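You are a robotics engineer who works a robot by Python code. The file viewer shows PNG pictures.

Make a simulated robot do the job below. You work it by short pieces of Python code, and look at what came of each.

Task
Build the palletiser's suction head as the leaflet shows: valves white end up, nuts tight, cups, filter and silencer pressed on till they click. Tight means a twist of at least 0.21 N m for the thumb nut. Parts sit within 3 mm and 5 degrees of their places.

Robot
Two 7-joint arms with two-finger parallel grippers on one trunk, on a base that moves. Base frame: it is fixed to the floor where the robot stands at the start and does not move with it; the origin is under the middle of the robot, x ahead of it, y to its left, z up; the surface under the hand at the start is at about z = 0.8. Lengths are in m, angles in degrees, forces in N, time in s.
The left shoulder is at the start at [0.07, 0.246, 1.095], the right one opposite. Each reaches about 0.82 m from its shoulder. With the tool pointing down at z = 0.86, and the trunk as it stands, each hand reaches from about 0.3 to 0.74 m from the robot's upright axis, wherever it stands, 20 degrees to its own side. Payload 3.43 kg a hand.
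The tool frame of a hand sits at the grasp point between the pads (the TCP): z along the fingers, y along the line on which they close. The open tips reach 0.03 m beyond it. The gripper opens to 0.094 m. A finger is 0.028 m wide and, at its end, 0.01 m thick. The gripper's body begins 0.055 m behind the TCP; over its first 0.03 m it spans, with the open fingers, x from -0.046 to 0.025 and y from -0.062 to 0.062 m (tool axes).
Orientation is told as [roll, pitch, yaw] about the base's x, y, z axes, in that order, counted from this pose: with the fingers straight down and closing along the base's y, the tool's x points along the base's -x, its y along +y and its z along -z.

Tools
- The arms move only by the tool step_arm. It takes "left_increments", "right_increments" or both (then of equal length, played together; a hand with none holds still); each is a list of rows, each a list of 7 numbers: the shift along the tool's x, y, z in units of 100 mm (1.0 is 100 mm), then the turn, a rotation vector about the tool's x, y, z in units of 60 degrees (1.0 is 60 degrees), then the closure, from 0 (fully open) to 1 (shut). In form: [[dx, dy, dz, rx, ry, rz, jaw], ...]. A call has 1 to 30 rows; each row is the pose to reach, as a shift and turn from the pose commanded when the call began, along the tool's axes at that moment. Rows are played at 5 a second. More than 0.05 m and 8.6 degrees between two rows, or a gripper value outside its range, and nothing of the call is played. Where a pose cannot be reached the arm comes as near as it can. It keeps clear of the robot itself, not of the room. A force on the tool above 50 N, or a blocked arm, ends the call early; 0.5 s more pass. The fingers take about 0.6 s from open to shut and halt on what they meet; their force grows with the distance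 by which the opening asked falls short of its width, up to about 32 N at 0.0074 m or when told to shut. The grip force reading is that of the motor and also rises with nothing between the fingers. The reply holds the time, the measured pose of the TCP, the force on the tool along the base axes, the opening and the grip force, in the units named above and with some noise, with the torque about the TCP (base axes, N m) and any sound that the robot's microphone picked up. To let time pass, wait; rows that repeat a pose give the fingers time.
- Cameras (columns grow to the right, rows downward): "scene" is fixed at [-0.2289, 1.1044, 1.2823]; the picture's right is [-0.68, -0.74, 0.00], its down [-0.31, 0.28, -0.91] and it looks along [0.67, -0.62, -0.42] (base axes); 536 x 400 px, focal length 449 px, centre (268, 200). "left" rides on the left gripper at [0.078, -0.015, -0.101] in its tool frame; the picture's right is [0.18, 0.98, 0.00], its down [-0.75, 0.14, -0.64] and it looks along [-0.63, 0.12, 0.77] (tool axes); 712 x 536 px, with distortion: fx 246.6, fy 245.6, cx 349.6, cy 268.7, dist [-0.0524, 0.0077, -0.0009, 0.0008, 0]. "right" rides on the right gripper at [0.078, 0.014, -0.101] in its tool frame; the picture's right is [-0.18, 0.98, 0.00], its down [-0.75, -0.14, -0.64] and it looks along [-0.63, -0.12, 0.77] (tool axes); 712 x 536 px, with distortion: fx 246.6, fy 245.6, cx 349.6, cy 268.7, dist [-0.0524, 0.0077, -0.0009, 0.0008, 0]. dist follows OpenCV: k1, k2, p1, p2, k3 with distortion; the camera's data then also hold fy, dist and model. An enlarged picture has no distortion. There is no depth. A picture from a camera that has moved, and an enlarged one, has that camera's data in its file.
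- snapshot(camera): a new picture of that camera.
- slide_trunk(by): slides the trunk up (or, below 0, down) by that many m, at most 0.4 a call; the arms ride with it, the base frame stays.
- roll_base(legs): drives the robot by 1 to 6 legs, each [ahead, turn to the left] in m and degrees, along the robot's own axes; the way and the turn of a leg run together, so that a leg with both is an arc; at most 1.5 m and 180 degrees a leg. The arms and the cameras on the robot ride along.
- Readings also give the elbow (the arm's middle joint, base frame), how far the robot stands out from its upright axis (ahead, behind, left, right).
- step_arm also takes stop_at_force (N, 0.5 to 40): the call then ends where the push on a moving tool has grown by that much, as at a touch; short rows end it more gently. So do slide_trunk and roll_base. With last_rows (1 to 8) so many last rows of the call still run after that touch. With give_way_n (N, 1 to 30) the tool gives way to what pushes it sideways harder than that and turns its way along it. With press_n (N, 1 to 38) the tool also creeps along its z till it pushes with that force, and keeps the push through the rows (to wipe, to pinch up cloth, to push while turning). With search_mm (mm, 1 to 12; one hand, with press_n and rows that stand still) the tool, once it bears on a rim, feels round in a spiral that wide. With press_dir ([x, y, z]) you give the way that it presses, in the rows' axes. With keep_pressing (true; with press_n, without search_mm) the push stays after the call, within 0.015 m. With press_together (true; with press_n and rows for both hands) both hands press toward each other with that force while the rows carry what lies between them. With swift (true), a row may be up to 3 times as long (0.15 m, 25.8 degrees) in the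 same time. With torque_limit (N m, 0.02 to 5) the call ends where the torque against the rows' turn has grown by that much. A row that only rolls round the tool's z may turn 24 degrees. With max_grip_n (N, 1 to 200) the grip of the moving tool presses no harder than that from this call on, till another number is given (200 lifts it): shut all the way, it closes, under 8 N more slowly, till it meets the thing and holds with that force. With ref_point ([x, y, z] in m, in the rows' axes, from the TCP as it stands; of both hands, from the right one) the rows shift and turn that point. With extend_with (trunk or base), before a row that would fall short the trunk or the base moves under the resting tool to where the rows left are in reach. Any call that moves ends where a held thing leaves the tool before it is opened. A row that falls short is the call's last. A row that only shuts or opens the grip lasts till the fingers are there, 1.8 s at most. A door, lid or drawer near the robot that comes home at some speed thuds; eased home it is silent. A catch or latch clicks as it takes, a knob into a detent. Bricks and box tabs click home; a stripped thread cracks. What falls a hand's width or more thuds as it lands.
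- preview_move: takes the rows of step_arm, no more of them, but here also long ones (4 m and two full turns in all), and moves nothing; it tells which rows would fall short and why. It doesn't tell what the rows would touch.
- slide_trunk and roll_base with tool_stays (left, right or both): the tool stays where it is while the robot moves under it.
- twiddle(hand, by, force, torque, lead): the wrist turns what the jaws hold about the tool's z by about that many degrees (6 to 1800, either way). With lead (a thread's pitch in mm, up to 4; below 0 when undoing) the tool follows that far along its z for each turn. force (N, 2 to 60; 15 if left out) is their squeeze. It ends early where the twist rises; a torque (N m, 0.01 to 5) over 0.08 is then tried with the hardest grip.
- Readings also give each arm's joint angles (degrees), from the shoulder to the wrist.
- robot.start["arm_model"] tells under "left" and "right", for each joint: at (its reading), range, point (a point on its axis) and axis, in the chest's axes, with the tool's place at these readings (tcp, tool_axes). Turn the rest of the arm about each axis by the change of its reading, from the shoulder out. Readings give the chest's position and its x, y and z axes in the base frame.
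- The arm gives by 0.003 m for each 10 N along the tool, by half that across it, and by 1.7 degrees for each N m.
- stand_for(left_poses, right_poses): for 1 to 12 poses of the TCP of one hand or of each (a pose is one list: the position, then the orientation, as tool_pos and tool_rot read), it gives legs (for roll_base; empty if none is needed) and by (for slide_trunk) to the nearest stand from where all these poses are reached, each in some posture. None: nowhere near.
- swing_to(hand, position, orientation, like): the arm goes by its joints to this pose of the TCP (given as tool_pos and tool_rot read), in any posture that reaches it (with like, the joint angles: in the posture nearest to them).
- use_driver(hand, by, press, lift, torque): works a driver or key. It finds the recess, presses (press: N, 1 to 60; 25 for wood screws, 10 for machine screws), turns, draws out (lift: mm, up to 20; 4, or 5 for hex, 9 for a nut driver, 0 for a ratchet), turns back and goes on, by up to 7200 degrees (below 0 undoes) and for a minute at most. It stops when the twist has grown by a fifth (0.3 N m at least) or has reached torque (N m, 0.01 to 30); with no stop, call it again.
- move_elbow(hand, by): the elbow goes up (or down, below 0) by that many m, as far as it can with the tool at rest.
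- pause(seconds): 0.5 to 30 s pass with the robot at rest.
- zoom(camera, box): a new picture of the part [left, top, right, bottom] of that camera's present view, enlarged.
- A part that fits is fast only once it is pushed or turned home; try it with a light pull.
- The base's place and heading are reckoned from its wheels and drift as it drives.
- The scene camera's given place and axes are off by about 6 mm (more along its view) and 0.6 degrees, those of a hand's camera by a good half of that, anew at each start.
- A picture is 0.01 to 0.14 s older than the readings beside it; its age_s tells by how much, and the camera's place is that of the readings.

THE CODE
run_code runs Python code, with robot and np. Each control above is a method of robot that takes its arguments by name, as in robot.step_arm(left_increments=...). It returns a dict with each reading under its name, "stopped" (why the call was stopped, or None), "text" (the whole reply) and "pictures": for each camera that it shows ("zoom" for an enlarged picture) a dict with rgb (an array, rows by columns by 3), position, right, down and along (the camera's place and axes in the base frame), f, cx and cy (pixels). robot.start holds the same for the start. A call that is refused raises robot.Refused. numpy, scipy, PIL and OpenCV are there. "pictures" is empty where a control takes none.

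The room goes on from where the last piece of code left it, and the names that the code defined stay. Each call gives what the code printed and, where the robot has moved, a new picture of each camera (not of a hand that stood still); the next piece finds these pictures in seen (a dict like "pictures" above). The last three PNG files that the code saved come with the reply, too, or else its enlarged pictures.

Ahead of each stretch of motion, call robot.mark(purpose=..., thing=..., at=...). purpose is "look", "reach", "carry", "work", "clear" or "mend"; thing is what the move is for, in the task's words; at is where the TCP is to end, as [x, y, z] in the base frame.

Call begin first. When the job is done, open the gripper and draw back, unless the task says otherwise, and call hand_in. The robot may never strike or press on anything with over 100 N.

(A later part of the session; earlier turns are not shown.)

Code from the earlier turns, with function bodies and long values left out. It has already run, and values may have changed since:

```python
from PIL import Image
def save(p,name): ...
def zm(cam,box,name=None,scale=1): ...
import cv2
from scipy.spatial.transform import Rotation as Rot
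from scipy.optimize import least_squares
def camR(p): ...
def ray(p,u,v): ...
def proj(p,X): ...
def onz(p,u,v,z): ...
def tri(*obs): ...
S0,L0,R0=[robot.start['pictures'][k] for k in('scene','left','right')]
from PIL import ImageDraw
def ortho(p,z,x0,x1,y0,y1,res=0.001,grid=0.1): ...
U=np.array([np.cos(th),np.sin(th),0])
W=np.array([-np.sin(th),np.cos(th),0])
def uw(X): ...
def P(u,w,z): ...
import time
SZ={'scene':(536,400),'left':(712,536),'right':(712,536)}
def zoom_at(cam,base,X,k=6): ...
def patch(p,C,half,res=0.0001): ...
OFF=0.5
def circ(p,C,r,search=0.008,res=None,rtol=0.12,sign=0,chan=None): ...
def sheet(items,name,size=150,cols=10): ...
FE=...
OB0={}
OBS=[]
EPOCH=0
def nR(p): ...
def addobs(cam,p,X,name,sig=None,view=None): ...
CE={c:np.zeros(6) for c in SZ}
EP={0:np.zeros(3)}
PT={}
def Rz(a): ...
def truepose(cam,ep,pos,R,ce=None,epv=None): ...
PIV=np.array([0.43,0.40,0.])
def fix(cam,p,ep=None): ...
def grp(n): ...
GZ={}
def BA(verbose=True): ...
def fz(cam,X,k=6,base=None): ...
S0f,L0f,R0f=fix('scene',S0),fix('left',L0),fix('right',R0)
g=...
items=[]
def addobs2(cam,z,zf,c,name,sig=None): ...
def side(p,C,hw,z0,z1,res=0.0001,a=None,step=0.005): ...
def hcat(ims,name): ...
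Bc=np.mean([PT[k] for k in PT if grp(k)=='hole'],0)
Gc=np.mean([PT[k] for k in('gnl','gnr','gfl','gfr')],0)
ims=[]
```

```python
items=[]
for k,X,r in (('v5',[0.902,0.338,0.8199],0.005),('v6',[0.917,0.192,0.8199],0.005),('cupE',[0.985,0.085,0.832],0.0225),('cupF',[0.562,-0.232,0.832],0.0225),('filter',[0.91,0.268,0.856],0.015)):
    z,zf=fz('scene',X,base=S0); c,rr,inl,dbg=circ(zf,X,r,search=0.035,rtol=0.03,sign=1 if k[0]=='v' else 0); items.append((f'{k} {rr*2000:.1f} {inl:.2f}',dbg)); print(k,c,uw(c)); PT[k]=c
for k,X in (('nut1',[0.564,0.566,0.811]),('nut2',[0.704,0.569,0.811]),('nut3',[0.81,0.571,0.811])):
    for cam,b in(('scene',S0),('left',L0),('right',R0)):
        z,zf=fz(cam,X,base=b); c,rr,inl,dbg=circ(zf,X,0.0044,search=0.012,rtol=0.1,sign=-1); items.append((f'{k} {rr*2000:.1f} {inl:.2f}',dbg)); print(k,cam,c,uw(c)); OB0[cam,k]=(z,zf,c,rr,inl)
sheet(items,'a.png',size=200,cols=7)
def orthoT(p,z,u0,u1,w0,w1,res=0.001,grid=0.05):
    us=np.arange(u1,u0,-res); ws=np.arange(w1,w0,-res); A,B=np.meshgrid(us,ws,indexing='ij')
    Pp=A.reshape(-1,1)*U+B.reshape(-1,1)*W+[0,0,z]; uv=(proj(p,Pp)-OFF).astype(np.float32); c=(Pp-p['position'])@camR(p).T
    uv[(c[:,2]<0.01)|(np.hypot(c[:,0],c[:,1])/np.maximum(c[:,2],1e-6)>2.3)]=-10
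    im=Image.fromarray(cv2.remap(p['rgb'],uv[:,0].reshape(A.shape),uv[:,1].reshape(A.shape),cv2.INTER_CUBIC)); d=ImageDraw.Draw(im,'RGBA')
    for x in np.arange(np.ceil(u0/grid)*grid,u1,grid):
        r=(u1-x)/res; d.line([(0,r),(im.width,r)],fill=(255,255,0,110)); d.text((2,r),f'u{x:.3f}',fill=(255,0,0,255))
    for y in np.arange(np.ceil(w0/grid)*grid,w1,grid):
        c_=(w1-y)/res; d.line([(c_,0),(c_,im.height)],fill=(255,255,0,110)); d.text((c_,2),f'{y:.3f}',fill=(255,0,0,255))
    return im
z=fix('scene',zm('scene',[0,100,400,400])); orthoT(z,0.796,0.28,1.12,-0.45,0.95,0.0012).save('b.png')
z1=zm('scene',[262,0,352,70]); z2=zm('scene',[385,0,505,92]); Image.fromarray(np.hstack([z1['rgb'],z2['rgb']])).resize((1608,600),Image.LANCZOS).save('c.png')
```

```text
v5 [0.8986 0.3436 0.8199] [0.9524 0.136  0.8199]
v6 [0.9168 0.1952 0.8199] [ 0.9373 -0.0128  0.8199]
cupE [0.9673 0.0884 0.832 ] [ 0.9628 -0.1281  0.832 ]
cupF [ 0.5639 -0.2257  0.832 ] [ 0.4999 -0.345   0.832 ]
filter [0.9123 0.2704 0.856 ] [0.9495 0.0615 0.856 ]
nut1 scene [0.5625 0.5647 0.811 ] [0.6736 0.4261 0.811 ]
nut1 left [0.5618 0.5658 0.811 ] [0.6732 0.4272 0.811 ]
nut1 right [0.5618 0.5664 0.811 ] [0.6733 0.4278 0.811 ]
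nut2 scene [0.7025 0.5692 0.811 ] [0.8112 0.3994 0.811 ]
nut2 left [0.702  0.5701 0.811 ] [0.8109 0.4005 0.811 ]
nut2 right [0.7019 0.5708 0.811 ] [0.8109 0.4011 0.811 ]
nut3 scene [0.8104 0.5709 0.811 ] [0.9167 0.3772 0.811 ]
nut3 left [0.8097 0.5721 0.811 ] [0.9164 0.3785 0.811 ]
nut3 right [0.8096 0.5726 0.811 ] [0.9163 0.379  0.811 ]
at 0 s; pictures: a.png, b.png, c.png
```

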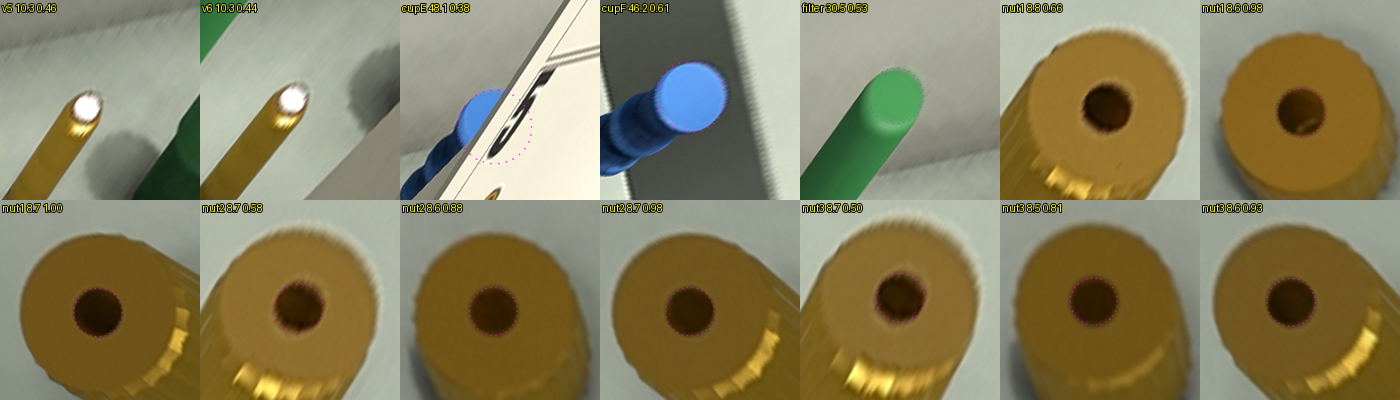

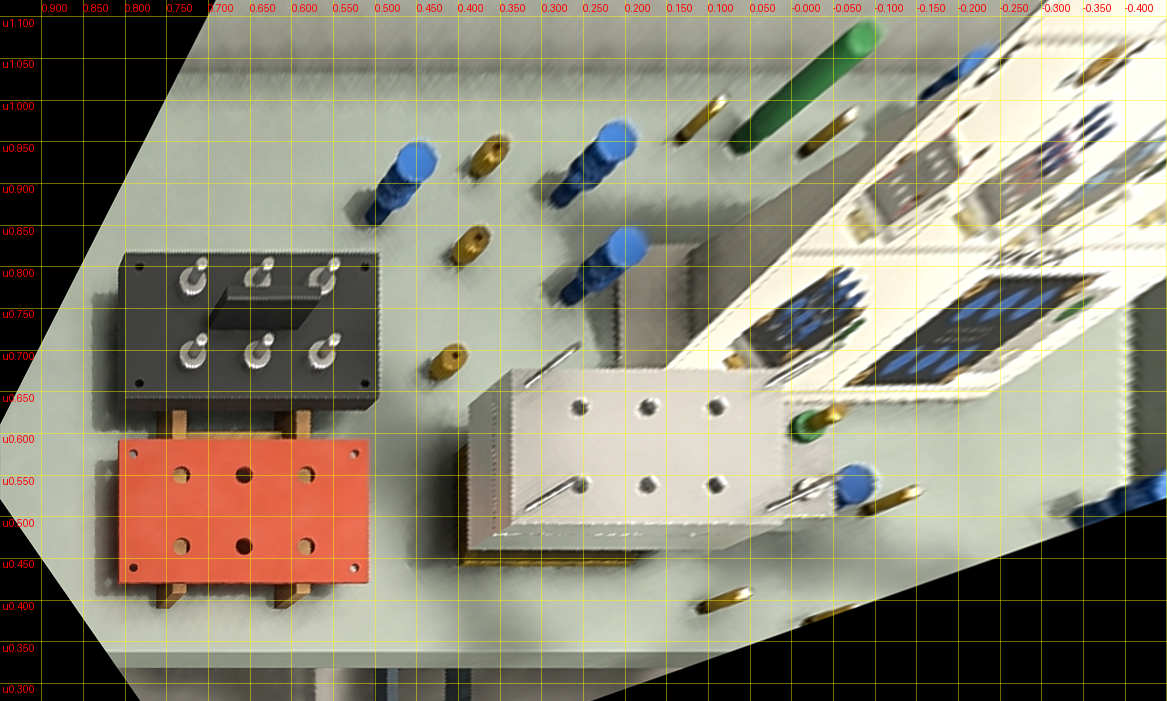

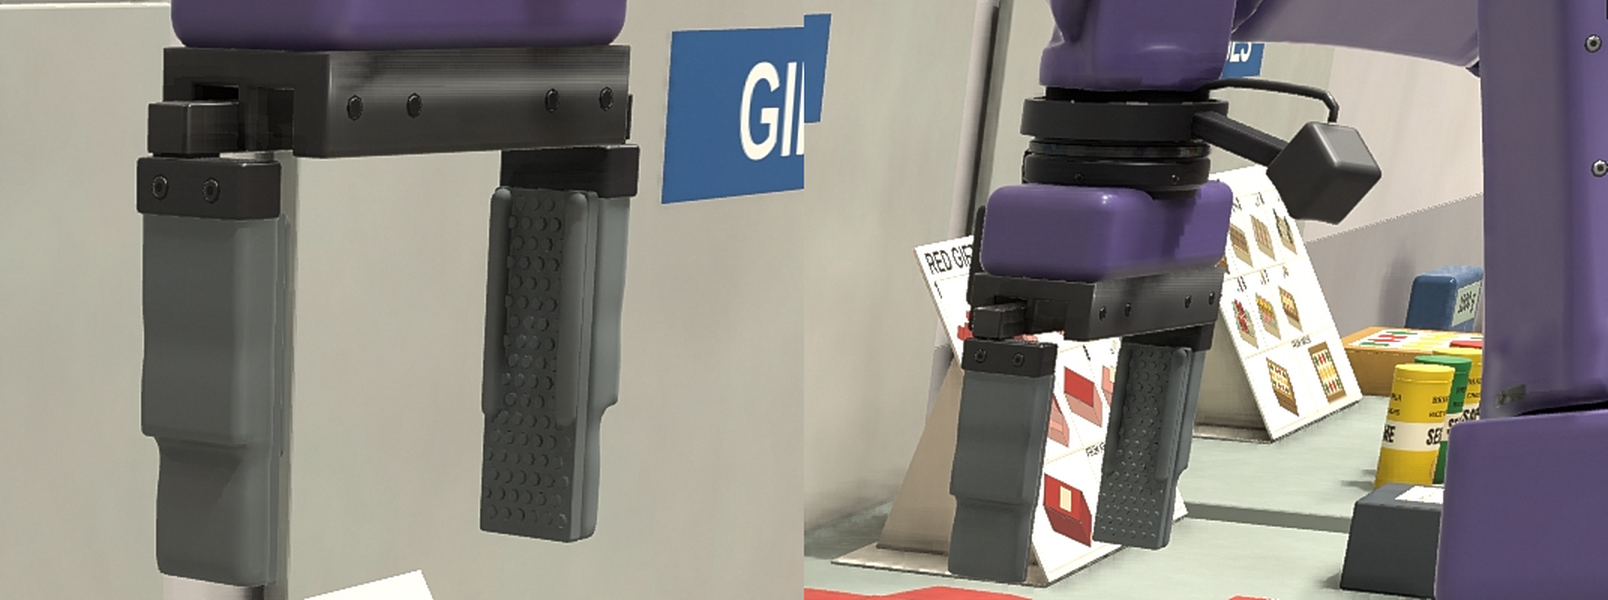

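```python
for (cam,k),v in OB0.items():
    if k.startswith('nut'): addobs2(cam,v[0],v[1],v[2],k)
BA()
RD=np.diag([-1.,1,-1])
def Rt(rpy): return Rot.from_euler('xyz',rpy,degrees=True).as_matrix()@RD
def rpy(R): return Rot.from_matrix(R@RD).as_euler('xyz',degrees=True)
AM=robot.start['arm_model']
def FK(hand,q):
    m=AM[hand]; R=np.eye(3); t=np.zeros(3); pts=[]
    for i in range(7):
        p=np.array(m['point'][i]); a=np.array(m['axis'][i]); a=a/np.linalg.norm(a); pts.append(R@p+t)
        Q=Rot.from_rotvec(a*np.radians(q[i]-m['at'][i])).as_matrix(); t=R@(p-Q@p)+t; R=R@Q
    return R@np.array(m['tcp'])+t,R@np.array(m['tool_axes']).T,np.array(pts)
ST=dict(robot.start); LOG=[]; JAW={'left':0.,'right':0.}
def pose(hand): return np.array(ST[hand+'_tool_pos'],float),Rt(ST[hand+'_tool_rot'])
def upd(r,show=True):
    ST.update({k:v for k,v in r.items() if k!='pictures'})
    for h in('left','right'):
        if h in r.get('pictures',{}) and h+'_tool_pos' in r:
            p=r['pictures'][h]; LOG.append((h,np.array(r[h+'_tool_pos']),Rt(r[h+'_tool_rot']),np.array(p['position']),nR(p),np.array(r[h+'_ft_force'])))
    if show: print(r['text'])
    return r
upd(robot.start,False)
def curve(P0,R0,wps,jaw0,vmax=0.04,acc=0.013,rmax=7.5,rad=0.04):
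    """wps: list of (pos,R,jaw); returns dense poses with rounded corners and their time stamps in rows"""
    Ps=[np.array(P0)]+[np.array(w[0],float) for w in wps]; Rs=[R0]+[w[1] for w in wps]; Js=[jaw0]+[w[2] for w in wps]
    rv=[Rot.from_matrix(R0.T@R).as_rotvec() for R in Rs]
    V=np.array([np.r_[p,r*(vmax/np.radians(rmax)),j*0.02] for p,r,j in zip(Ps,rv,Js)])
    D=[V[0]]
    for i in range(1,len(V)-1):
        a,b=V[i]-V[i-1],V[i+1]-V[i]; la,lb=np.linalg.norm(a),np.linalg.norm(b); r=min(rad,la*0.5,lb*0.5)
        if r<1e-6: D.append(V[i]); continue
        A,B=V[i]-a/la*r,V[i]+b/lb*r
        for s in np.linspace(0,1,12): D.append((1-s)**2*A+2*s*(1-s)*V[i]+s*s*B)
    D.append(V[-1]); D=np.array(D); d=np.diff(D,axis=0)
    seg=np.maximum(np.maximum(np.linalg.norm(d[:,:3],axis=1),np.linalg.norm(d[:,3:6],axis=1)),np.abs(d[:,6]))+1e-9; s=np.r_[0,np.cumsum(seg)]
    L=s[-1]; vp=min(vmax,np.sqrt(acc*L)); T=L/vp+vp/acc
    def at(f):
        t=f*T; ta=vp/acc
        x=0.5*acc*t*t if t<ta else (L-0.5*acc*(T-t)**2 if t>T-ta else 0.5*acc*ta*ta+vp*(t-ta))
        v=np.array([np.interp(x,s,D[:,k]) for k in range(7)])
        return v[:3],v[3:6]/(vmax/np.radians(rmax)),float(np.clip(v[6]/0.02,0,1))
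    return at,int(np.ceil(T))
def mkrows(spec,n=None,hold=0,**kw):
    C={}
    for h,wps in spec.items():
        P0,R0=pose(h); C[h]=(P0,R0)+curve(P0,R0,wps,JAW[h],**kw)
    N=n or max(max(c[3] for c in C.values()),1); out={}
    for h,(P0,R0,at,_) in C.items():
        rows=[]
        for i in range(1,N+1):
            p,r,j=at(i/N); rows.append([*(R0.T@(p-P0)/0.1),*(np.degrees(r)/60),j])
        rows+= [rows[-1]]*hold
        out[h+'_increments']=[[float(x) for x in r] for r in rows]
    return out
def jaw(opening): return float(np.clip(1-opening/0.094,0,1))
def brief(r,hands):
    s=f"t={r.get('clock')} stopped={r['stopped']}"
    for h in hands: s+=f"\n {h}: pos {r[h+'_tool_pos']} rot {r[h+'_tool_rot']} F {r[h+'_ft_force']} T {r[h+'_ft_torque']} open {r[h+'_opening']} grip {r[h+'_gripper_force']} q {r[h+'_joint angles']} elbow {r[h+'_elbow']}"
    known=('stopped','text','clock','pictures','trunk travel left (down, up)','robot x, y, heading','stands out','chest position','chest axes')
    ex={k:v for k,v in r.items() if k not in known and not any(k==h+x for h in('left','right') for x in('_tool_pos','_tool_rot','_ft_force','_ft_torque','_opening','_gripper_force','_joint angles','_elbow'))}
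    print(s,'chest',r.get('chest position'),ex if ex else '')
def go(spec,n=None,hold=0,opts={},check=True,**kw):
    rows=mkrows(spec,n,hold,**kw)
    if check:
        pv=robot.preview_move(**rows)
        if 'every row is in reach' not in pv['text']: print('NOT MOVED:',pv['text']); raise RuntimeError('preview')
    r=upd(robot.step_arm(**rows,**opts),False)
    for h in spec: JAW[h]=spec[h][-1][2]
    brief(r,spec); return r
RT=Rt([0,0,12.8])
spec={'left':[([PT['v1'][0],PT['v1'][1],0.96],RT,jaw(0.045)),([PT['v1'][0],PT['v1'][1],0.89],RT,jaw(0.04))],'right':[([0.42,-0.27,1.12],Rt([0,0,0]),0)]}
rows=mkrows(spec); print(len(rows['left_increments'])); print(robot.preview_move(**rows)['text'])
for h in('left','right'):
    l=LOG[0] if LOG[0][0]==h else LOG[1]; print(h,l[2].T@(l[3]-l[1]),l[4]@l[2])
```

```text
scene [-6.92 -0.45  4.  ] [0.01 0.01 0.18] sd [2.7 2.4 4.9] [0.06 0.13 0.07] rms mm 0.08
left [-0.4  -0.43  0.19] [0.08 0.17 0.18] sd [1.6 1.5 1.4] [0.08 0.1  0.1 ] rms mm 0.05
right [-0.36 -0.29 -0.84] [ 0.13 -0.24  0.1 ] sd [1.8 1.5 1.5] [0.09 0.1  0.11] rms mm 0.06
{'cup': (np.float64(0.832), np.float64(2.5)), 'gask': (np.float64(0.8237), np.float64(2.5)), 'hole': (np.float64(0.861), np.float64(2.4)), 'nut': (np.float64(0.8117), np.float64(2.6)), 'valve': (np.float64(0.8199), np.float64(2.6))}
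worst [('scene', 'cupD', np.float64(0.27)), ('left', 'cupC', np.float64(0.13)), ('right', 'cupC', np.float64(0.12)), ('scene', 'v3', np.float64(0.11)), ('left', 'v1', np.float64(0.11))]
14
left hand would fall short: row 4, 5, 6, 7, 8, 9, 10, 11, 12, 13, 14 (row 4: the arm would meet the robot's body; short by 0.028 m and 1.0 degrees; another posture of the arm reaches the last pose; with extend_with the robot looks for a place from which the rows are in reach)
right hand would fall short: row 12, 13, 14 (row 12: joint 7 at its end (1 is at the shoulder); short by 0.015 m and 0.0 degrees; another posture of the arm reaches the last pose; with extend_with the robot looks for a place from which the rows are in reach)
left [ 0.0771 -0.013  -0.1038] [[ 0.1824  0.9832 -0.0011]
 [-0.7552  0.1394 -0.6405]
 [-0.6296  0.1177  0.768 ]]
right [ 0.0773  0.0141 -0.1014] [[-0.1847  0.9828 -0.0011]
 [-0.7533 -0.1423 -0.6421]
 [-0.6313 -0.1178  0.7666]]
at 0 s; pictures: scene
```

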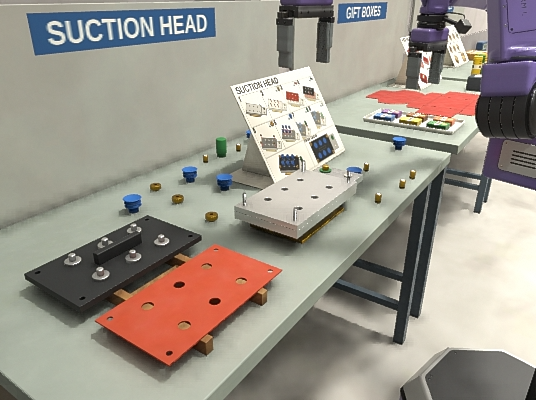

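```python
def chest(st=None):
    st=st or ST; return np.array(st['chest position'],float),np.array(st['chest axes'],float).T
def stand(u,w,h,dz=0.): return P(u,w,1.094+dz),Rz(np.radians(h+12.8))
def swivel(hand,pts):
    S,E,Wr=pts[1],pts[3],pts[5]; n=(Wr-S)/np.linalg.norm(Wr-S); up=np.array([0,0,1.])-n*n[2]; up/=np.linalg.norm(up); out=np.cross(up,n)*(1 if hand=='left' else -1)
    return np.degrees(np.arctan2((E-S)@out,(E-S)@up))
def IK(hand,pos,R,psi,q0,ch=None):
    c,Q=ch or chest(); p=Q.T@(np.array(pos)-c); Rl=Q.T@R; rg=np.array(AM[hand]['range'])
    def f(q):
        t,Rr,pts=FK(hand,q); return np.r_[(t-p)*1000,Rot.from_matrix(Rl.T@Rr).as_rotvec()*300,((swivel(hand,pts)-psi+180)%360-180)*0.05]
    s=least_squares(f,np.clip(q0,rg[:,0]+.1,rg[:,1]-.1),bounds=(rg[:,0],rg[:,1]),max_nfev=60)
    t,Rr,pts=FK(hand,s.x); return s.x,np.linalg.norm(s.fun[:6]),swivel(hand,pts),pts@Q.T+c
def allIK(hand,pos,R,psi,ch=None):
    out=[]
    for q5 in(-90,90):
        for q6 in(-100,100):
            for q7 in(-100,100):
                sg=-1 if hand=='left' else 1
                q,e,ps,pts=IK(hand,pos,R,psi,[120,20,sg*70,90,q5,q6,q7],ch)
                if e<1 and not any(np.abs(q-o[0]).max()<3 for o in out): out.append((q,ps,pts))
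    return out
for h in('left','right'): print(h,swivel(h,FK(h,ST[h+'_joint angles'])[2]))
t=time.time()
for name,hand,pos,ch in (('v1','left',[0.356,0.192,0.845],None),('v3','left',[0.385,-0.019,0.845],None),('hfl','left',[0.455,0.4845,0.9],None),('park','right',[0.42,-0.27,1.12],None)):
    for psi in(20,50,80):
        for q,ps,pts in allIK(hand,pos,RT,psi,ch): print(name,psi,round(ps),q.round(0),pts[3].round(2))
print(time.time()-t)
```

```text
left -18.186584114124184
right 66.09135765502741
v1 20 20 [150.  14.  15. 135. -41. -31.  73.] [0.24 0.31 1.33]
v1 20 -10 [ 156.  -15.    7.  135. -157.   25.  172.] [0.21 0.17 1.34]
v1 20 17 [151.  11.  14. 135. -36. -29.  68.] [0.23 0.3  1.33]
v1 20 20 [ 150.   14.   15.  135.  124.   31. -123.] [0.24 0.31 1.33]
v1 50 50 [138.  41.  29. 135. -63. -58.  99.] [0.24 0.43 1.25]
v1 50 -10 [ 156.  -15.    7.  135. -157.   25.  172.] [0.21 0.17 1.34]
v1 50 41 [143.  33.  23. 135. -59. -49.  93.] [0.24 0.39 1.28]
v1 50 36 [145.  29.  21. 135. -56. -45.  90.] [0.24 0.38 1.29]
v1 50 50 [ 138.   41.   29.  135.   86.   58. -113.] [0.24 0.43 1.25]
v1 80 69 [121.  56.  47. 135. -67. -79. 107.] [0.23 0.48 1.17]
v1 80 -10 [ 156.  -15.    7.  135. -157.   25.  172.] [0.21 0.17 1.34]
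v1 80 62 [128.  51.  39. 135. -66. -71. 105.] [0.24 0.46 1.2 ]
v1 80 69 [ 121.   56.   46.  135.   68.   78. -117.] [0.23 0.47 1.17]
v3 20 20 [137. -10.  40. 108. -23. -43.  89.] [0.28 0.18 1.29]
v3 20 20 [ 137.  -10.   40.  108.  135.   43. -113.] [0.28 0.18 1.29]
v3 50 50 [118.   7.  56. 108. -50. -64. 115.] [0.33 0.26 1.22]
v3 50 44 [123.   4.  52. 108. -46. -59. 111.] [0.32 0.24 1.24]
v3 50 50 [ 118.    7.   56.  108.   95.   64. -100.] [0.33 0.26 1.22]
v3 80 64 [108.  13.  65. 108. -57. -77. 123.] [0.35 0.29 1.17]
v3 80 71 [102.  15.  70. 108. -60. -84. 126.] [0.35 0.3  1.14]
v3 80 57 [113.  10.  60. 108. -54. -71. 119.] [0.34 0.27 1.19]
v3 80 63 [ 108.   13.   64.  108.   80.   76. -100.] [0.35 0.29 1.17]
hfl 20 20 [154.  33. -17.  99. -13. -56.  15.] [0.2  0.41 1.3 ]
hfl 20 -23 [ 138.    3.  -38.   99. -164.   57.  124.] [0.28 0.28 1.29]
hfl 20 3 [149.  20. -25.  99.   9. -52.  -2.] [0.23 0.36 1.31]
hfl 20 20 [154.  33. -17.  99. 138.  56. 165.] [0.2  0.41 1.3 ]
hfl 50 50 [160.  57.  -4.  99. -39. -74.  39.] [0.15 0.49 1.23]
hfl 50 -23 [ 138.    3.  -38.   99. -164.   57.  124.] [0.28 0.28 1.29]
hfl 50 16 [153.  30. -19.  99.  -8. -54.  11.] [0.21 0.4  1.3 ]
hfl 50 44 [160.  52.  -7.  99. -35. -69.  35.] [0.16 0.48 1.25]
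hfl 50 31 [157.  42. -13.  99. 123.  61. 172.] [0.18 0.44 1.28]
hfl 80 80 [147.  81.  27.  99. -53. -99.  56.] [0.12 0.53 1.13]
hfl 80 71 [158.  74.  11.  99. -50. -91.  52.] [0.13 0.52 1.16]
hfl 80 -23 [ 138.    3.  -38.   99. -164.   57.  124.] [0.28 0.28 1.29]
hfl 80 38 [159.  47.  -9.  99. -31. -65.  31.] [0.17 0.46 1.26]
hfl 80 55 [161.  61.  -1.  99. -42. -77.  42.] [0.14 0.5  1.22]
hfl 80 31 [157.  42. -13.  99. 123.  61. 172.] [0.18 0.44 1.28]
park 20 55 [ 170.   46.   30.  109.  -10. -107.   56.] [ 0.13 -0.44  1.3 ]
park 20 55 [170.  46.  30. 109. 102. 107. 168.] [ 0.13 -0.44  1.3 ]
park 50 55 [ 170.   46.   30.  109.  -10. -107.   56.] [ 0.13 -0.44  1.3 ]
park 50 55 [170.  46.  30. 109. 102. 107. 168.] [ 0.13 -0.44  1.3 ]
park 80 80 [ 143.   61.   65.  109.  -13. -130.   80.] [ 0.18 -0.49  1.22]
park 80 80 [143.  61.  65. 109.  74. 130. 167.] [ 0.18 -0.49  1.22]
5.9167561531066895
at 0 s; pictures: none, as the robot has not moved
```

```python
LEAF=np.array([P(0.634+0.142*a,-0.2+0.415*b,0.80+0.272*a) for a in np.linspace(0,1,15) for b in np.linspace(0,1,22)])
def segd(A,B,Q):
    d=B-A; t=np.clip((Q-A)@d/(d@d),0,1); return np.linalg.norm(Q-A-np.outer(t,d),axis=1).min()
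def clr(pts,tcp): return round(min(segd(pts[3],pts[5],LEAF),segd(pts[1],pts[3],LEAF),segd(pts[5],np.array(tcp),LEAF)),3)
def RY(y): return Rt([0,0,12.8+y])
SEED={'left':[140,25,15,110,-40,-55,70],'right':[130,20,60,90,90,90,-131]}
def tab(hand,sd,items,psis=(10,35,60)):
    ch=stand(*sd); print('--',hand,sd)
    for name,(u,w,z),y in items:
        for psi in psis:
            q,e,ps,pts=IK(hand,P(u,w,z),RY(y),psi,SEED[hand],ch); print(f'{name:7s} yaw{y} psi{ps:4.0f} err{e:5.1f}',q.round(0),'elbow',uw(pts[3]).round(2),'leaf',clr(pts,P(u,w,z)))
far=[('v5',(0.952,0.136,0.842),0),('v6',(0.937,-0.013,0.842),0),('cupE',(0.963,-0.128,0.84),0)]
tab('right',(0.30,0.03,30,0.165),far+[('hfr',(0.551,0.23,0.91),0),('hfm',(0.551,0.30,0.91),0)])
tab('right',(0.31,0.22,20,0.165),far)
tab('left',(0.31,0.0,-15,0.165),far)
```

```text
-- right (0.3, 0.03, 30, 0.165)
v5      yaw0 psi  10 err  0.0 [  93.    3.    9.   49.  153.   53. -157.] elbow [ 0.74 -0.01  1.25] leaf 0.097
v5      yaw0 psi  35 err  0.0 [  89.   13.   32.   49.  121.   58. -148.] elbow [ 0.76 -0.05  1.23] leaf 0.098
v5      yaw0 psi  60 err  0.0 [  81.   21.   57.   49.   91.   68. -144.] elbow [ 0.76 -0.08  1.2 ] leaf 0.087
v6      yaw0 psi  13 err  0.1 [ 106.   22.    6.   77.  146.   35. -157.] elbow [ 0.77 -0.11  1.31] leaf 0.116
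v6      yaw0 psi  35 err  0.0 [ 102.   36.   25.   77.  112.   45. -143.] elbow [ 0.77 -0.16  1.28] leaf 0.113
v6      yaw0 psi  60 err  0.0 [  88.   49.   53.   77.   82.   61. -140.] elbow [ 0.77 -0.22  1.23] leaf 0.097
cupE    yaw0 psi  14 err  0.0 [ 107.   35.    3.   75.  146.   37. -172.] elbow [ 0.77 -0.18  1.3 ] leaf 0.128
cupE    yaw0 psi  35 err  0.0 [ 103.   49.   21.   75.  113.   46. -158.] elbow [ 0.76 -0.23  1.28] leaf 0.119
cupE    yaw0 psi  60 err  0.0 [  86.   62.   55.   75.   83.   61. -156.] elbow [ 0.74 -0.28  1.23] leaf 0.095
hfr     yaw0 psi  22 err  0.0 [126. -23.  40. 108. 121.  30. -68.] elbow [0.61 0.08 1.39] leaf 0.126
hfr     yaw0 psi  35 err  0.0 [118. -15.  44. 108. 101.  40. -61.] elbow [0.66 0.06 1.37] leaf 0.126
hfr     yaw0 psi  60 err  0.0 [102.  -1.  55. 108.  74.  62. -62.] elbow [0.72 0.02 1.3 ] leaf 0.126
hfm     yaw0 psi  33 err  0.0 [115. -23.  44.  91. 114.  46. -76.] elbow [0.63 0.09 1.35] leaf 0.151
hfm     yaw0 psi  35 err  0.0 [114. -22.  45.  91. 111.  47. -75.] elbow [0.63 0.09 1.34] leaf 0.151
hfm     yaw0 psi  60 err  0.0 [ 98. -10.  57.  91.  81.  66. -72.] elbow [0.69 0.06 1.28] leaf 0.151
-- right (0.31, 0.22, 20, 0.165)
v5      yaw0 psi  10 err  0.0 [ 101.   12.    7.   66.  154.   42. -168.] elbow [0.75 0.06 1.29] leaf 0.112
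v5      yaw0 psi  35 err  0.0 [  97.   25.   29.   66.  117.   50. -154.] elbow [0.75 0.   1.26] leaf 0.107
v5      yaw0 psi  60 err  0.0 [  85.   36.   55.   66.   86.   64. -150.] elbow [ 0.74 -0.05  1.22] leaf 0.089
v6      yaw0 psi  20 err  0.0 [ 107.   35.    9.   76.  136.   38. -172.] elbow [ 0.74 -0.06  1.3 ] leaf 0.106
v6      yaw0 psi  35 err  0.0 [ 103.   45.   22.   76.  113.   45. -163.] elbow [ 0.73 -0.1   1.28] leaf 0.098
v6      yaw0 psi  60 err  0.0 [  87.   58.   54.   76.   82.   61. -161.] elbow [ 0.7  -0.15  1.23] leaf 0.074
cupE    yaw0 psi  53 err 24.3 [  90.   63.   46.   69.   90.   56. -172.] elbow [ 0.69 -0.17  1.24] leaf 0.073
cupE    yaw0 psi  53 err 24.3 [  90.   63.   47.   69.   90.   57. -172.] elbow [ 0.69 -0.17  1.24] leaf 0.073
cupE    yaw0 psi  53 err 24.3 [  90.   63.   47.   69.   90.   57. -172.] elbow [ 0.69 -0.17  1.24] leaf 0.073
-- left (0.31, 0.0, -15, 0.165)
v5      yaw0 psi  10 err  0.0 [100.  11.   7.  62.  -3. -44.  29.] elbow [0.73 0.2  1.28] leaf 0.104
v5      yaw0 psi  35 err  0.0 [ 95.  24.  30.  62. -35. -52.  46.] elbow [0.73 0.25 1.26] leaf 0.097
v5      yaw0 psi  60 err  0.0 [ 84.  34.  56.  62. -58. -65.  57.] elbow [0.72 0.29 1.22] leaf 0.079
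v6      yaw0 psi  10 err  0.0 [ 93.  -6.  10.  49.   1. -53.  44.] elbow [0.71 0.11 1.25] leaf 0.082
v6      yaw0 psi  35 err  0.0 [ 89.   5.  32.  49. -28. -58.  58.] elbow [0.72 0.15 1.23] leaf 0.081
v6      yaw0 psi  60 err  0.0 [ 82.  12.  56.  49. -52. -68.  67.] elbow [0.72 0.18 1.2 ] leaf 0.069
cupE    yaw0 psi  10 err 35.1 [ 68. -12.  92.  11. -78. -79.  62.] elbow [0.67 0.07 1.16] leaf 0.035
cupE    yaw0 psi  35 err 35.1 [ 68. -12.  91.  11. -78. -79.  62.] elbow [0.67 0.07 1.16] leaf 0.035
cupE    yaw0 psi  60 err 35.1 [ 69. -12.  84.  11. -71. -78.  61.] elbow [0.67 0.07 1.16] leaf 0.035
at 0 s; pictures: none, as the robot has not moved
```

```python
v=PT['v1']
print(robot.preview_move(**mkrows({'right':[([0.42,-0.25,1.14],Rt([0,0,-25]),0)]}))['text'])
for wps in ([([0.40,0.40,1.02],RT,0.3),([v[0],v[1],0.95],RT,0.5),([v[0],v[1],0.89],RT,0.55)],
            [([0.46,0.36,1.05],RT,0.3),([v[0],v[1],0.95],RT,0.5),([v[0],v[1],0.89],RT,0.55)]):
    print(robot.preview_move(**mkrows({'left':wps}))['text'])
q0=np.array(ST['left_joint angles'])
for psi in(25,40):
    q1,e,ps,pts=IK('left',[v[0],v[1],0.90],RT,psi,[143,33,23,135,-59,-49,93]); print(q1,e)
    for s in np.linspace(0,1,7):
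        t,R,pts=FK('left',q0+(q1-q0)*s); print('  ',(t+[0,0,1.094]).round(3),rpy(R).round(0))
```

```text
every row is in reach
left hand would fall short: row 9, 10, 11, 12, 13, 14, 15 (row 9: the arm would meet the robot's body; short by 0.026 m and 0.0 degrees; another posture of the arm reaches the last pose; with extend_with the robot looks for a place from which the rows are in reach)
left hand would fall short: row 9, 10, 11, 12, 13, 14, 15 (row 9: the arm would meet the robot's body; short by 0.01 m and 0.0 degrees; another posture of the arm reaches the last pose; with extend_with the robot looks for a place from which the rows are in reach)
[159.7805  20.9005  17.3958 135.9972 -32.2124 -43.9292  71.5402] 2.4786798127443094e-13
   [0.39  0.443 1.186] [-0. -0. -0.]
   [0.395 0.428 1.108] [2. 8. 9.]
   [0.394 0.4   1.04 ] [ 7. 12. 15.]
   [0.389 0.363 0.984] [11. 12. 17.]
   [0.382 0.316 0.941] [12.  9. 17.]
   [0.373 0.258 0.912] [ 8.  5. 15.]
   [0.356 0.192 0.9  ] [ 0. -0. 13.]
[154.0169  34.5524  23.6904 135.9979 -44.9683 -56.046   86.8212] 4.1851454274001924e-13
   [0.39  0.443 1.186] [-0. -0. -0.]
   [0.388 0.43  1.096] [ 2. 12.  9.]
   [0.379 0.404 1.022] [ 8. 19. 15.]
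   [0.37  0.366 0.964] [13. 20. 17.]
   [0.364 0.318 0.923] [14. 15. 16.]
   [0.361 0.259 0.901] [10.  8. 13.]
   [0.356 0.192 0.9  ] [ 0. -0. 13.]
at 0 s; pictures: scene
```

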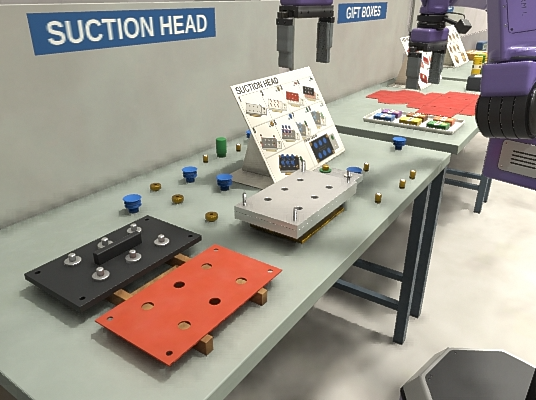

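```python
robot.mark(purpose='clear',thing='front valves (room for the left hand)',at=[0.42,-0.22,1.12])
r=go({'right':[([0.42,-0.22,1.12],Rt([0,0,-25]),0)]})
print(r['text'])
for wps in ([([0.40,0.40,1.02],RT,0.3),([v[0],v[1],0.95],RT,0.5),([v[0],v[1],0.89],RT,0.55)],
            [([0.46,0.36,1.05],RT,0.3),([v[0],v[1],0.95],RT,0.5),([v[0],v[1],0.89],RT,0.55)]):
    print(robot.preview_move(**mkrows({'left':wps}))['text'])
for l in LOG: print(l[0],l[2].T@(l[3]-l[1]),(l[4]@l[2]).ravel())
```

```text
t=2.6 stopped=None
 right: pos [0.4181, -0.2209, 1.1213] rot [0.2, 0.1, -25.0] F [-0.1, 0.0, -0.4] T [0.02, 0.01, 0.01] open 0.0942 grip 0.0 q [136.6, 55.1, 72.9, 109.3, 76.4, 127.5, -146.7] elbow [0.2056, -0.4677, 1.225] chest [0.0001, 0.0003, 1.094] {"right joints allow a turn about the tool's z of": [340.0, -20.0]}
clock: 2.6
left_tool_pos: [0.3899, 0.444, 1.1866]
left_tool_rot: [-0.1, -0.1, 0.1]
left_ft_force: [0.5, -0.6, -0.5]
left_ft_torque: [-0.02, 0.01, -0.01]
left_opening: 0.094
left_gripper_force: 0.1
left_joint angles: [169.6, -10.1, -43.9, 94.1, 46.9, -103.2, -11.9]
left_elbow: [0.1413, 0.2169, 1.3748]
right_tool_pos: [0.4181, -0.2209, 1.1213]
right_tool_rot: [0.2, 0.1, -25.0]
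right_ft_force: [-0.1, 0.0, -0.4]
right_ft_torque: [0.02, 0.01, 0.01]
right_opening: 0.0942
right_gripper_force: 0.0
right_joint angles: [136.6, 55.1, 72.9, 109.3, 76.4, 127.5, -146.7]
right_elbow: [0.2056, -0.4677, 1.225]
right joints allow a turn about the tool's z of: [340.0, -20.0]
trunk travel left (down, up): [-0.675, 0.165]
robot x, y, heading: [-0.003, -0.0005, -0.1]
stands out: [0.474, 0.272, 0.506, 0.541]
chest position: [0.0001, 0.0003, 1.094]
chest axes: [[1.0, 0.0, -0.0001], [0.0, 1.0, 0.0], [0.0001, 0.0, 1.0]]
left hand would fall short: row 9, 10, 11, 12, 13, 14, 15 (row 9: the arm would meet the robot's body; short by 0.027 m and 0.0 degrees; another posture of the arm reaches the last pose; with extend_with the robot looks for a place from which the rows are in reach)
left hand would fall short: row 9, 10, 11, 12, 13, 14, 15 (row 9: the arm would meet the robot's body; short by 0.01 m and 0.0 degrees; another posture of the arm reaches the last pose; with extend_with the robot looks for a place from which the rows are in reach)
left [ 0.0771 -0.013  -0.1038] [ 0.1824  0.9832 -0.0011 -0.7552  0.1394 -0.6405 -0.6296  0.1177  0.768 ]
right [ 0.0773  0.0141 -0.1014] [-0.1847  0.9828 -0.0011 -0.7533 -0.1423 -0.6421 -0.6313 -0.1178  0.7666]
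at 3 s; pictures: scene, right
```

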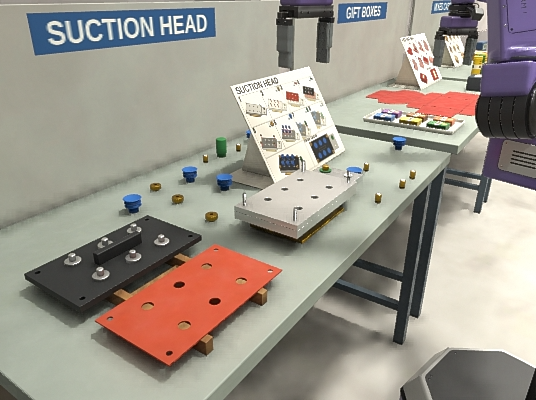

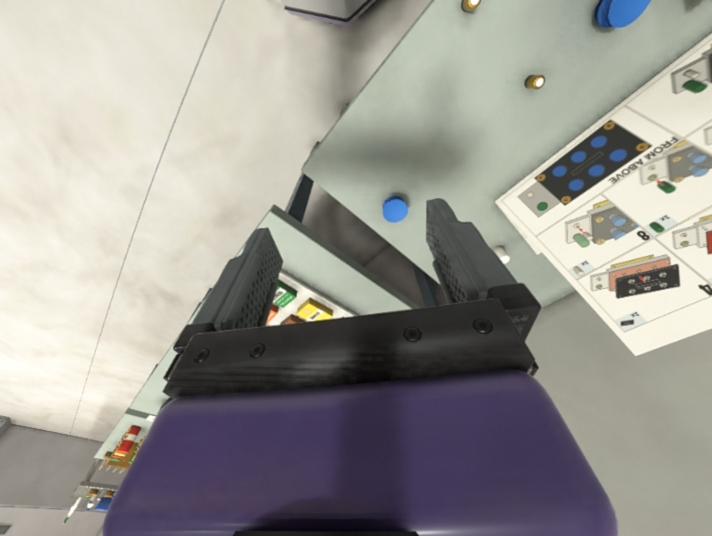

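```python
print(r['pictures'].keys(), seen.keys())
def snap(h):
    p=robot.snapshot(camera=h)['pictures'][h]
    if h!='scene': LOG.append((h,*pose(h),np.array(p['position']),nR(p),np.array(ST[h+'_ft_force'])))
    return p
R1=snap('right')
for l in LOG: print(l[0],l[2].T@(l[3]-l[1]),(l[4]@l[2]).ravel())
z=zm('right',[440,180,620,315],'a.png',1.3); zf=fix('right',z)
RAD={'valve':(0.005,1,None),'hole':(0.009,0,None),'cup':(0.0222,0,None),'nut':(0.0043,-1,None),'stud':(0.003,0,None)}
def visible(p,X,margin=6):
    c=camR(p)@(np.array(X)-p['position'])
    if c[2]<0.03 or np.hypot(c[0],c[1])/c[2]>1.8: return False
    u,v=proj(p,X); h,w=p['rgb'].shape[:2]; return margin<u<w-margin and margin<v<h-margin
def look(cam,names,search=0.006,b=None,minin=0.6,add=True,items=None,fn='a.png'):
    b=b or snap(cam); bf=fix(cam,b); out={}; own=items is None; items=[] if own else items
    for k in names:
        X=PT[k]
        if not visible(bf,X): continue
        g=grp(k); r_,sg,ch=RAD.get(g) or ((0.0097 if k[-1]=='2' else 0.0048),0,[1,-1,0])
        dist=np.linalg.norm(X-bf['position']); kk=min(6,max(1.5,dist/(r_*1.4+search)/1.6)) if cam!='scene' else 6
        z,zf=fz(cam,X,kk,base=b); c,rr,inl,dbg=circ(zf,X,r_,search=search,sign=sg,chan=ch,rtol=0.06)
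        ok=inl>=minin
        items.append((f'{k} {rr*2000:.1f} {inl:.2f}{"" if ok else " X"}\n{((c-X)[:2]*1000).round(1)}',dbg))
        if ok:
            out[k]=c
            if add: addobs2(cam,z,zf,c,k)
    if own and items and fn: sheet(items,fn,size=150,cols=8)
    return out
look('right',['v3','v4','cupD','cupF'],b=R1,fn='b.png')
print(uw(onz(fix('right',R1),504,257,0.84)))
```

```text
dict_keys([]) dict_keys(['scene', 'right', 'left'])
left [ 0.0771 -0.013  -0.1038] [ 0.1824  0.9832 -0.0011 -0.7552  0.1394 -0.6405 -0.6296  0.1177  0.768 ]
right [ 0.0773  0.0141 -0.1014] [-0.1847  0.9828 -0.0011 -0.7533 -0.1423 -0.6421 -0.6313 -0.1178  0.7666]
right [ 0.0766  0.0133 -0.1022] [-0.1861  0.9825  0.0006 -0.7536 -0.1424 -0.6418 -0.6305 -0.1199  0.7669]
[ 0.7315 -0.2625  0.84  ]
at 3 s; pictures: a.png, b.png
```

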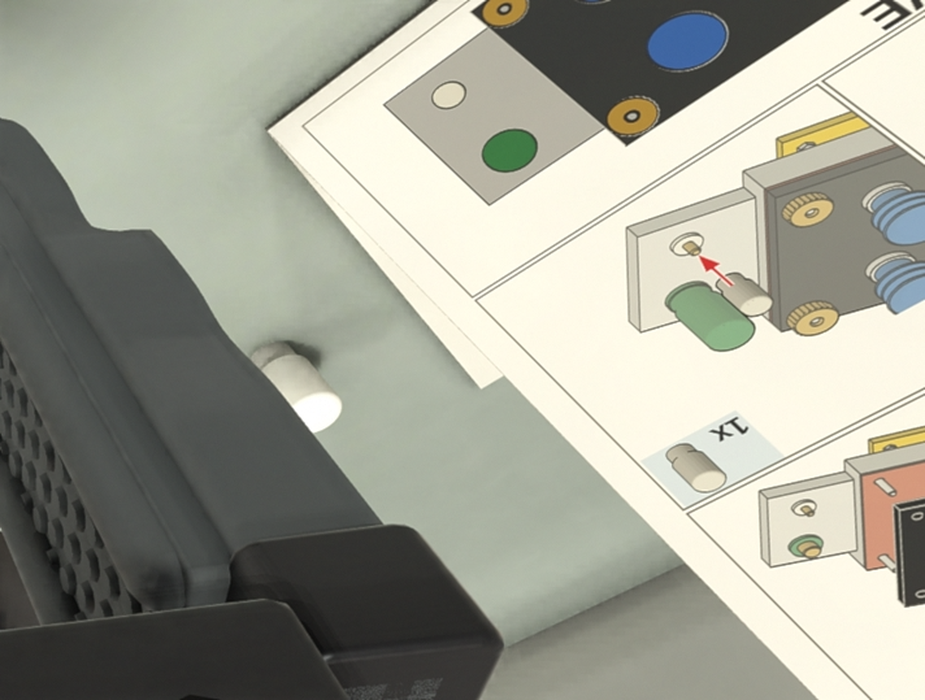

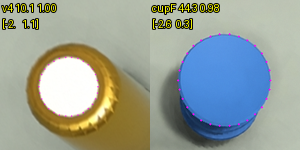

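```python
r=upd(robot.pause(seconds=0.5),False); brief(r,['left','right'])
R1b=snap('right'); Lb=snap('left')
for l in LOG: print(l[0],l[1],l[3],l[2].T@(l[3]-l[1]),(l[4]@l[2]).ravel())
for h in('left','right'):
    t,R,_=FK(h,ST[h+'_joint angles']); print(h,t+chest()[0],rpy(R))
look('right',['v3','v4','cupD','cupF'],b=R1b,fn='b.png',add=False)
```

```text
t=3.1 stopped=None
 left: pos [0.3899, 0.4439, 1.1866] rot [-0.1, -0.1, 0.1] F [0.3, 0.6, 0.2] T [-0.05, 0.0, 0.02] open 0.094 grip 0.2 q [169.6, -10.1, -43.9, 94.1, 46.9, -103.2, -11.9] elbow [0.1413, 0.2169, 1.3748]
 right: pos [0.4181, -0.2205, 1.1209] rot [0.3, 0.1, -25.1] F [-0.8, -0.5, -0.6] T [-0.01, -0.02, 0.02] open 0.0942 grip 0.1 q [136.5, 55.1, 73.0, 109.4, 76.4, 127.4, -146.5] elbow [0.2056, -0.4677, 1.225] chest [0.0001, 0.0003, 1.094] {'left_mean force': [-0.05, -0.17, -0.21], 'right_mean force': [0.08, -0.2, 0.25]}
left [0.3898 0.4439 1.1867] [0.3125 0.4309 1.2904] [ 0.0771 -0.013  -0.1038] [ 0.1824  0.9832 -0.0011 -0.7552  0.1394 -0.6405 -0.6296  0.1177  0.768 ]
right [0.355  0.0477 1.1035] [0.2779 0.0618 1.205 ] [ 0.0773  0.0141 -0.1014] [-0.1847  0.9828 -0.0011 -0.7533 -0.1423 -0.6421 -0.6313 -0.1178  0.7666]
right [ 0.4181 -0.2209  1.1213] [ 0.3543 -0.1769  1.2237] [ 0.0766  0.0133 -0.1022] [-0.1861  0.9825  0.0006 -0.7536 -0.1424 -0.6418 -0.6305 -0.1199  0.7669]
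right [ 0.4181 -0.2205  1.1209] [ 0.3546 -0.176   1.2227] [ 0.0766  0.0139 -0.1016] [-0.1831  0.9831  0.0017 -0.7542 -0.1393 -0.6417 -0.6306 -0.1188  0.7669]
left [0.3899 0.4439 1.1866] [0.3127 0.4309 1.2903] [ 0.077  -0.013  -0.1038] [ 0.1823  0.9832 -0.0012 -0.7552  0.1393 -0.6405 -0.6296  0.1177  0.768 ]
left [0.3896 0.4437 1.1861] [-0.131  -0.0779 -0.0617]
right [ 0.4185 -0.2205  1.1202] [  0.233    0.0137 -25.0977]
at 3 s; pictures: scene, b.png
```

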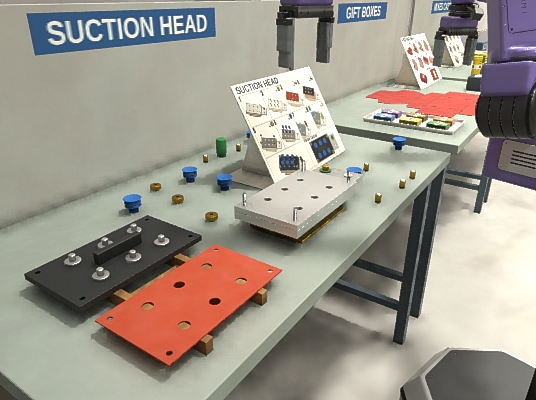

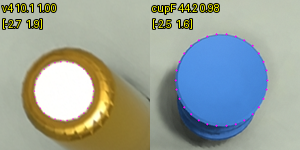

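```python
def pix(cam,b,k):
    z,zf=fz(cam,PT[k],6,base=b); g=grp(k); r_,sg,ch=RAD[g]; c,rr,inl,dbg=circ(zf,PT[k],r_,search=0.006,sign=sg,rtol=0.06)
    cc=camR(zf)@(c-zf['position']); return cc[:2]/cc[2]*1000
for o in OBS[-2:]: print(o['f'],o['d'][:2]/o['d'][2]*1000)
print(pix('right',R1b,'v4'),pix('right',R1b,'cupF'))
for i in range(2):
    r=upd(robot.pause(seconds=0.5),False); b=snap('right'); print(ST['right_tool_pos'],ST['right_tool_rot'],ST['right_joint angles'],b['position'],b['along'],pix('right',b,'v4'),pix('right',b,'cupF'))
```

```text
v4 [ 812.3192 -799.3838]
cupF [ 185.3368 -234.6498]
[ 811.5539 -800.4382] [ 185.1093 -234.073 ]
[0.4181, -0.2205, 1.1209] [0.3, 0.1, -25.1] [136.5, 55.1, 73.0, 109.4, 76.4, 127.4, -146.5] [ 0.3546 -0.176   1.2227] [ 0.5211 -0.3709 -0.7687] [ 811.6464 -800.3464] [ 185.1295 -234.014 ]
[0.4181, -0.2205, 1.1209] [0.3, 0.1, -25.1] [136.5, 55.1, 73.0, 109.4, 76.4, 127.4, -146.5] [ 0.3546 -0.176   1.2227] [ 0.5212 -0.3709 -0.7686] [ 811.6409 -800.4188] [ 185.1359 -234.0488]
at 4 s; pictures: scene, 154_zoom.png, 157_zoom.png, 158_zoom.png
```

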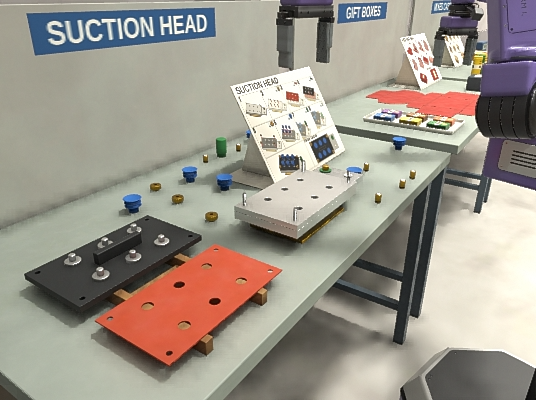

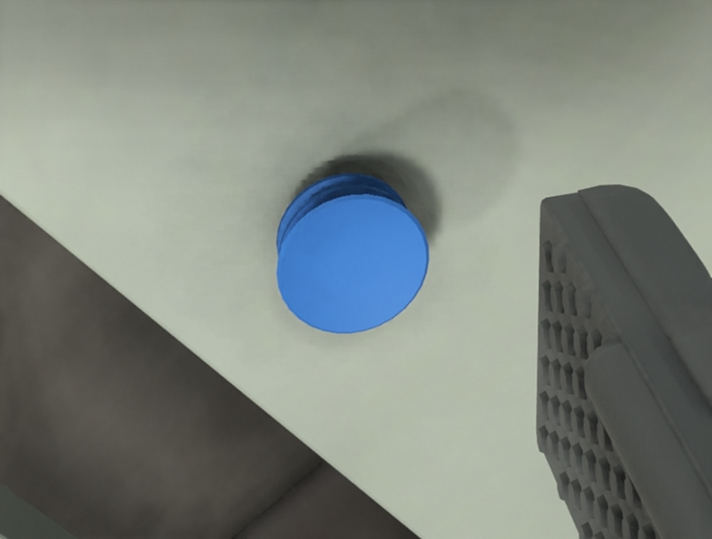

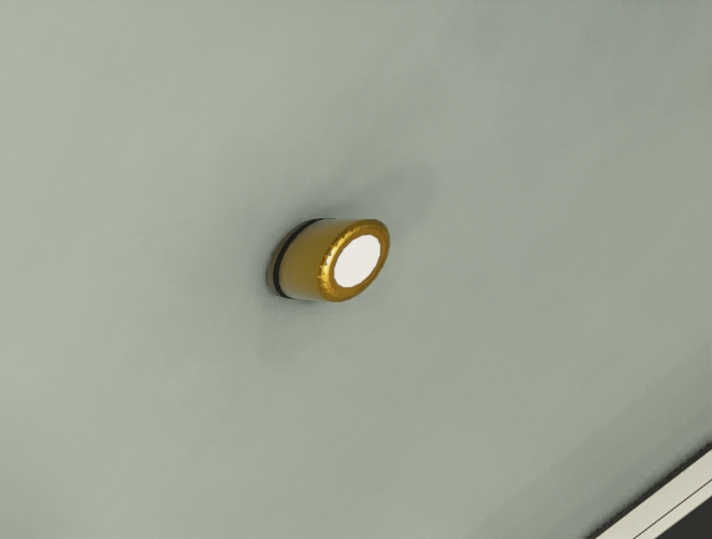

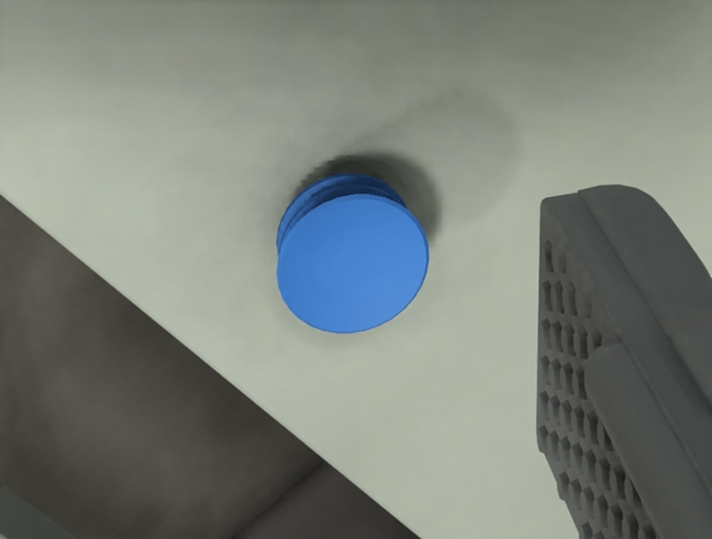

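```python
del OBS[-2:]
look('right',['v4','cupD','cupF','v3'],minin=0.5,fn=None)
v=PT['v1']
q1,e,ps,pts=IK('left',[v[0],v[1],0.96],RT,45,[143,33,23,135,-59,-49,93]); print(q1,e)
for s in np.linspace(0,1,7):
    t,R,pts=FK('left',q0+(q1-q0)*s); print('  ',(t+[0,0,1.094]).round(3),rpy(R).round(0))
robot.mark(purpose='reach',thing='valve',at=[v[0],v[1],0.843])
r=upd(robot.swing_to(hand='left',position=[float(v[0]),float(v[1]),0.96],orientation=[0,0,12.8],like=[float(x) for x in q1]),False); brief(r,['left'])
```

```text
[161.3501  40.6123  28.065  134.8965 -34.0136 -70.3652  87.6925] 1.5804197758802437e-12
   [0.39  0.443 1.186] [-0. -0. -0.]
   [0.386 0.422 1.101] [-1. 12.  8.]
   [0.377 0.388 1.034] [ 3. 20. 12.]
   [0.367 0.345 0.988] [ 7. 22. 14.]
   [0.36  0.297 0.959] [ 9. 19. 13.]
   [0.357 0.246 0.95 ] [ 7. 10. 12.]
   [0.356 0.192 0.96 ] [-0. -0. 13.]
t=6.6 stopped=None
 left: pos [0.3568, 0.1917, 0.9588] rot [-0.2, 0.1, 12.6] F [-0.1, 0.5, 0.0] T [-0.01, 0.04, 0.0] open 0.094 grip 0.2 q [160.9, 41.2, 28.3, 134.9, -34.5, -70.6, 87.9] elbow [0.1699, 0.4239, 1.3024] chest [0.0002, 0.0003, 1.0944]
at 7 s; pictures: scene, left, 161_zoom.png, 162_zoom.png
```

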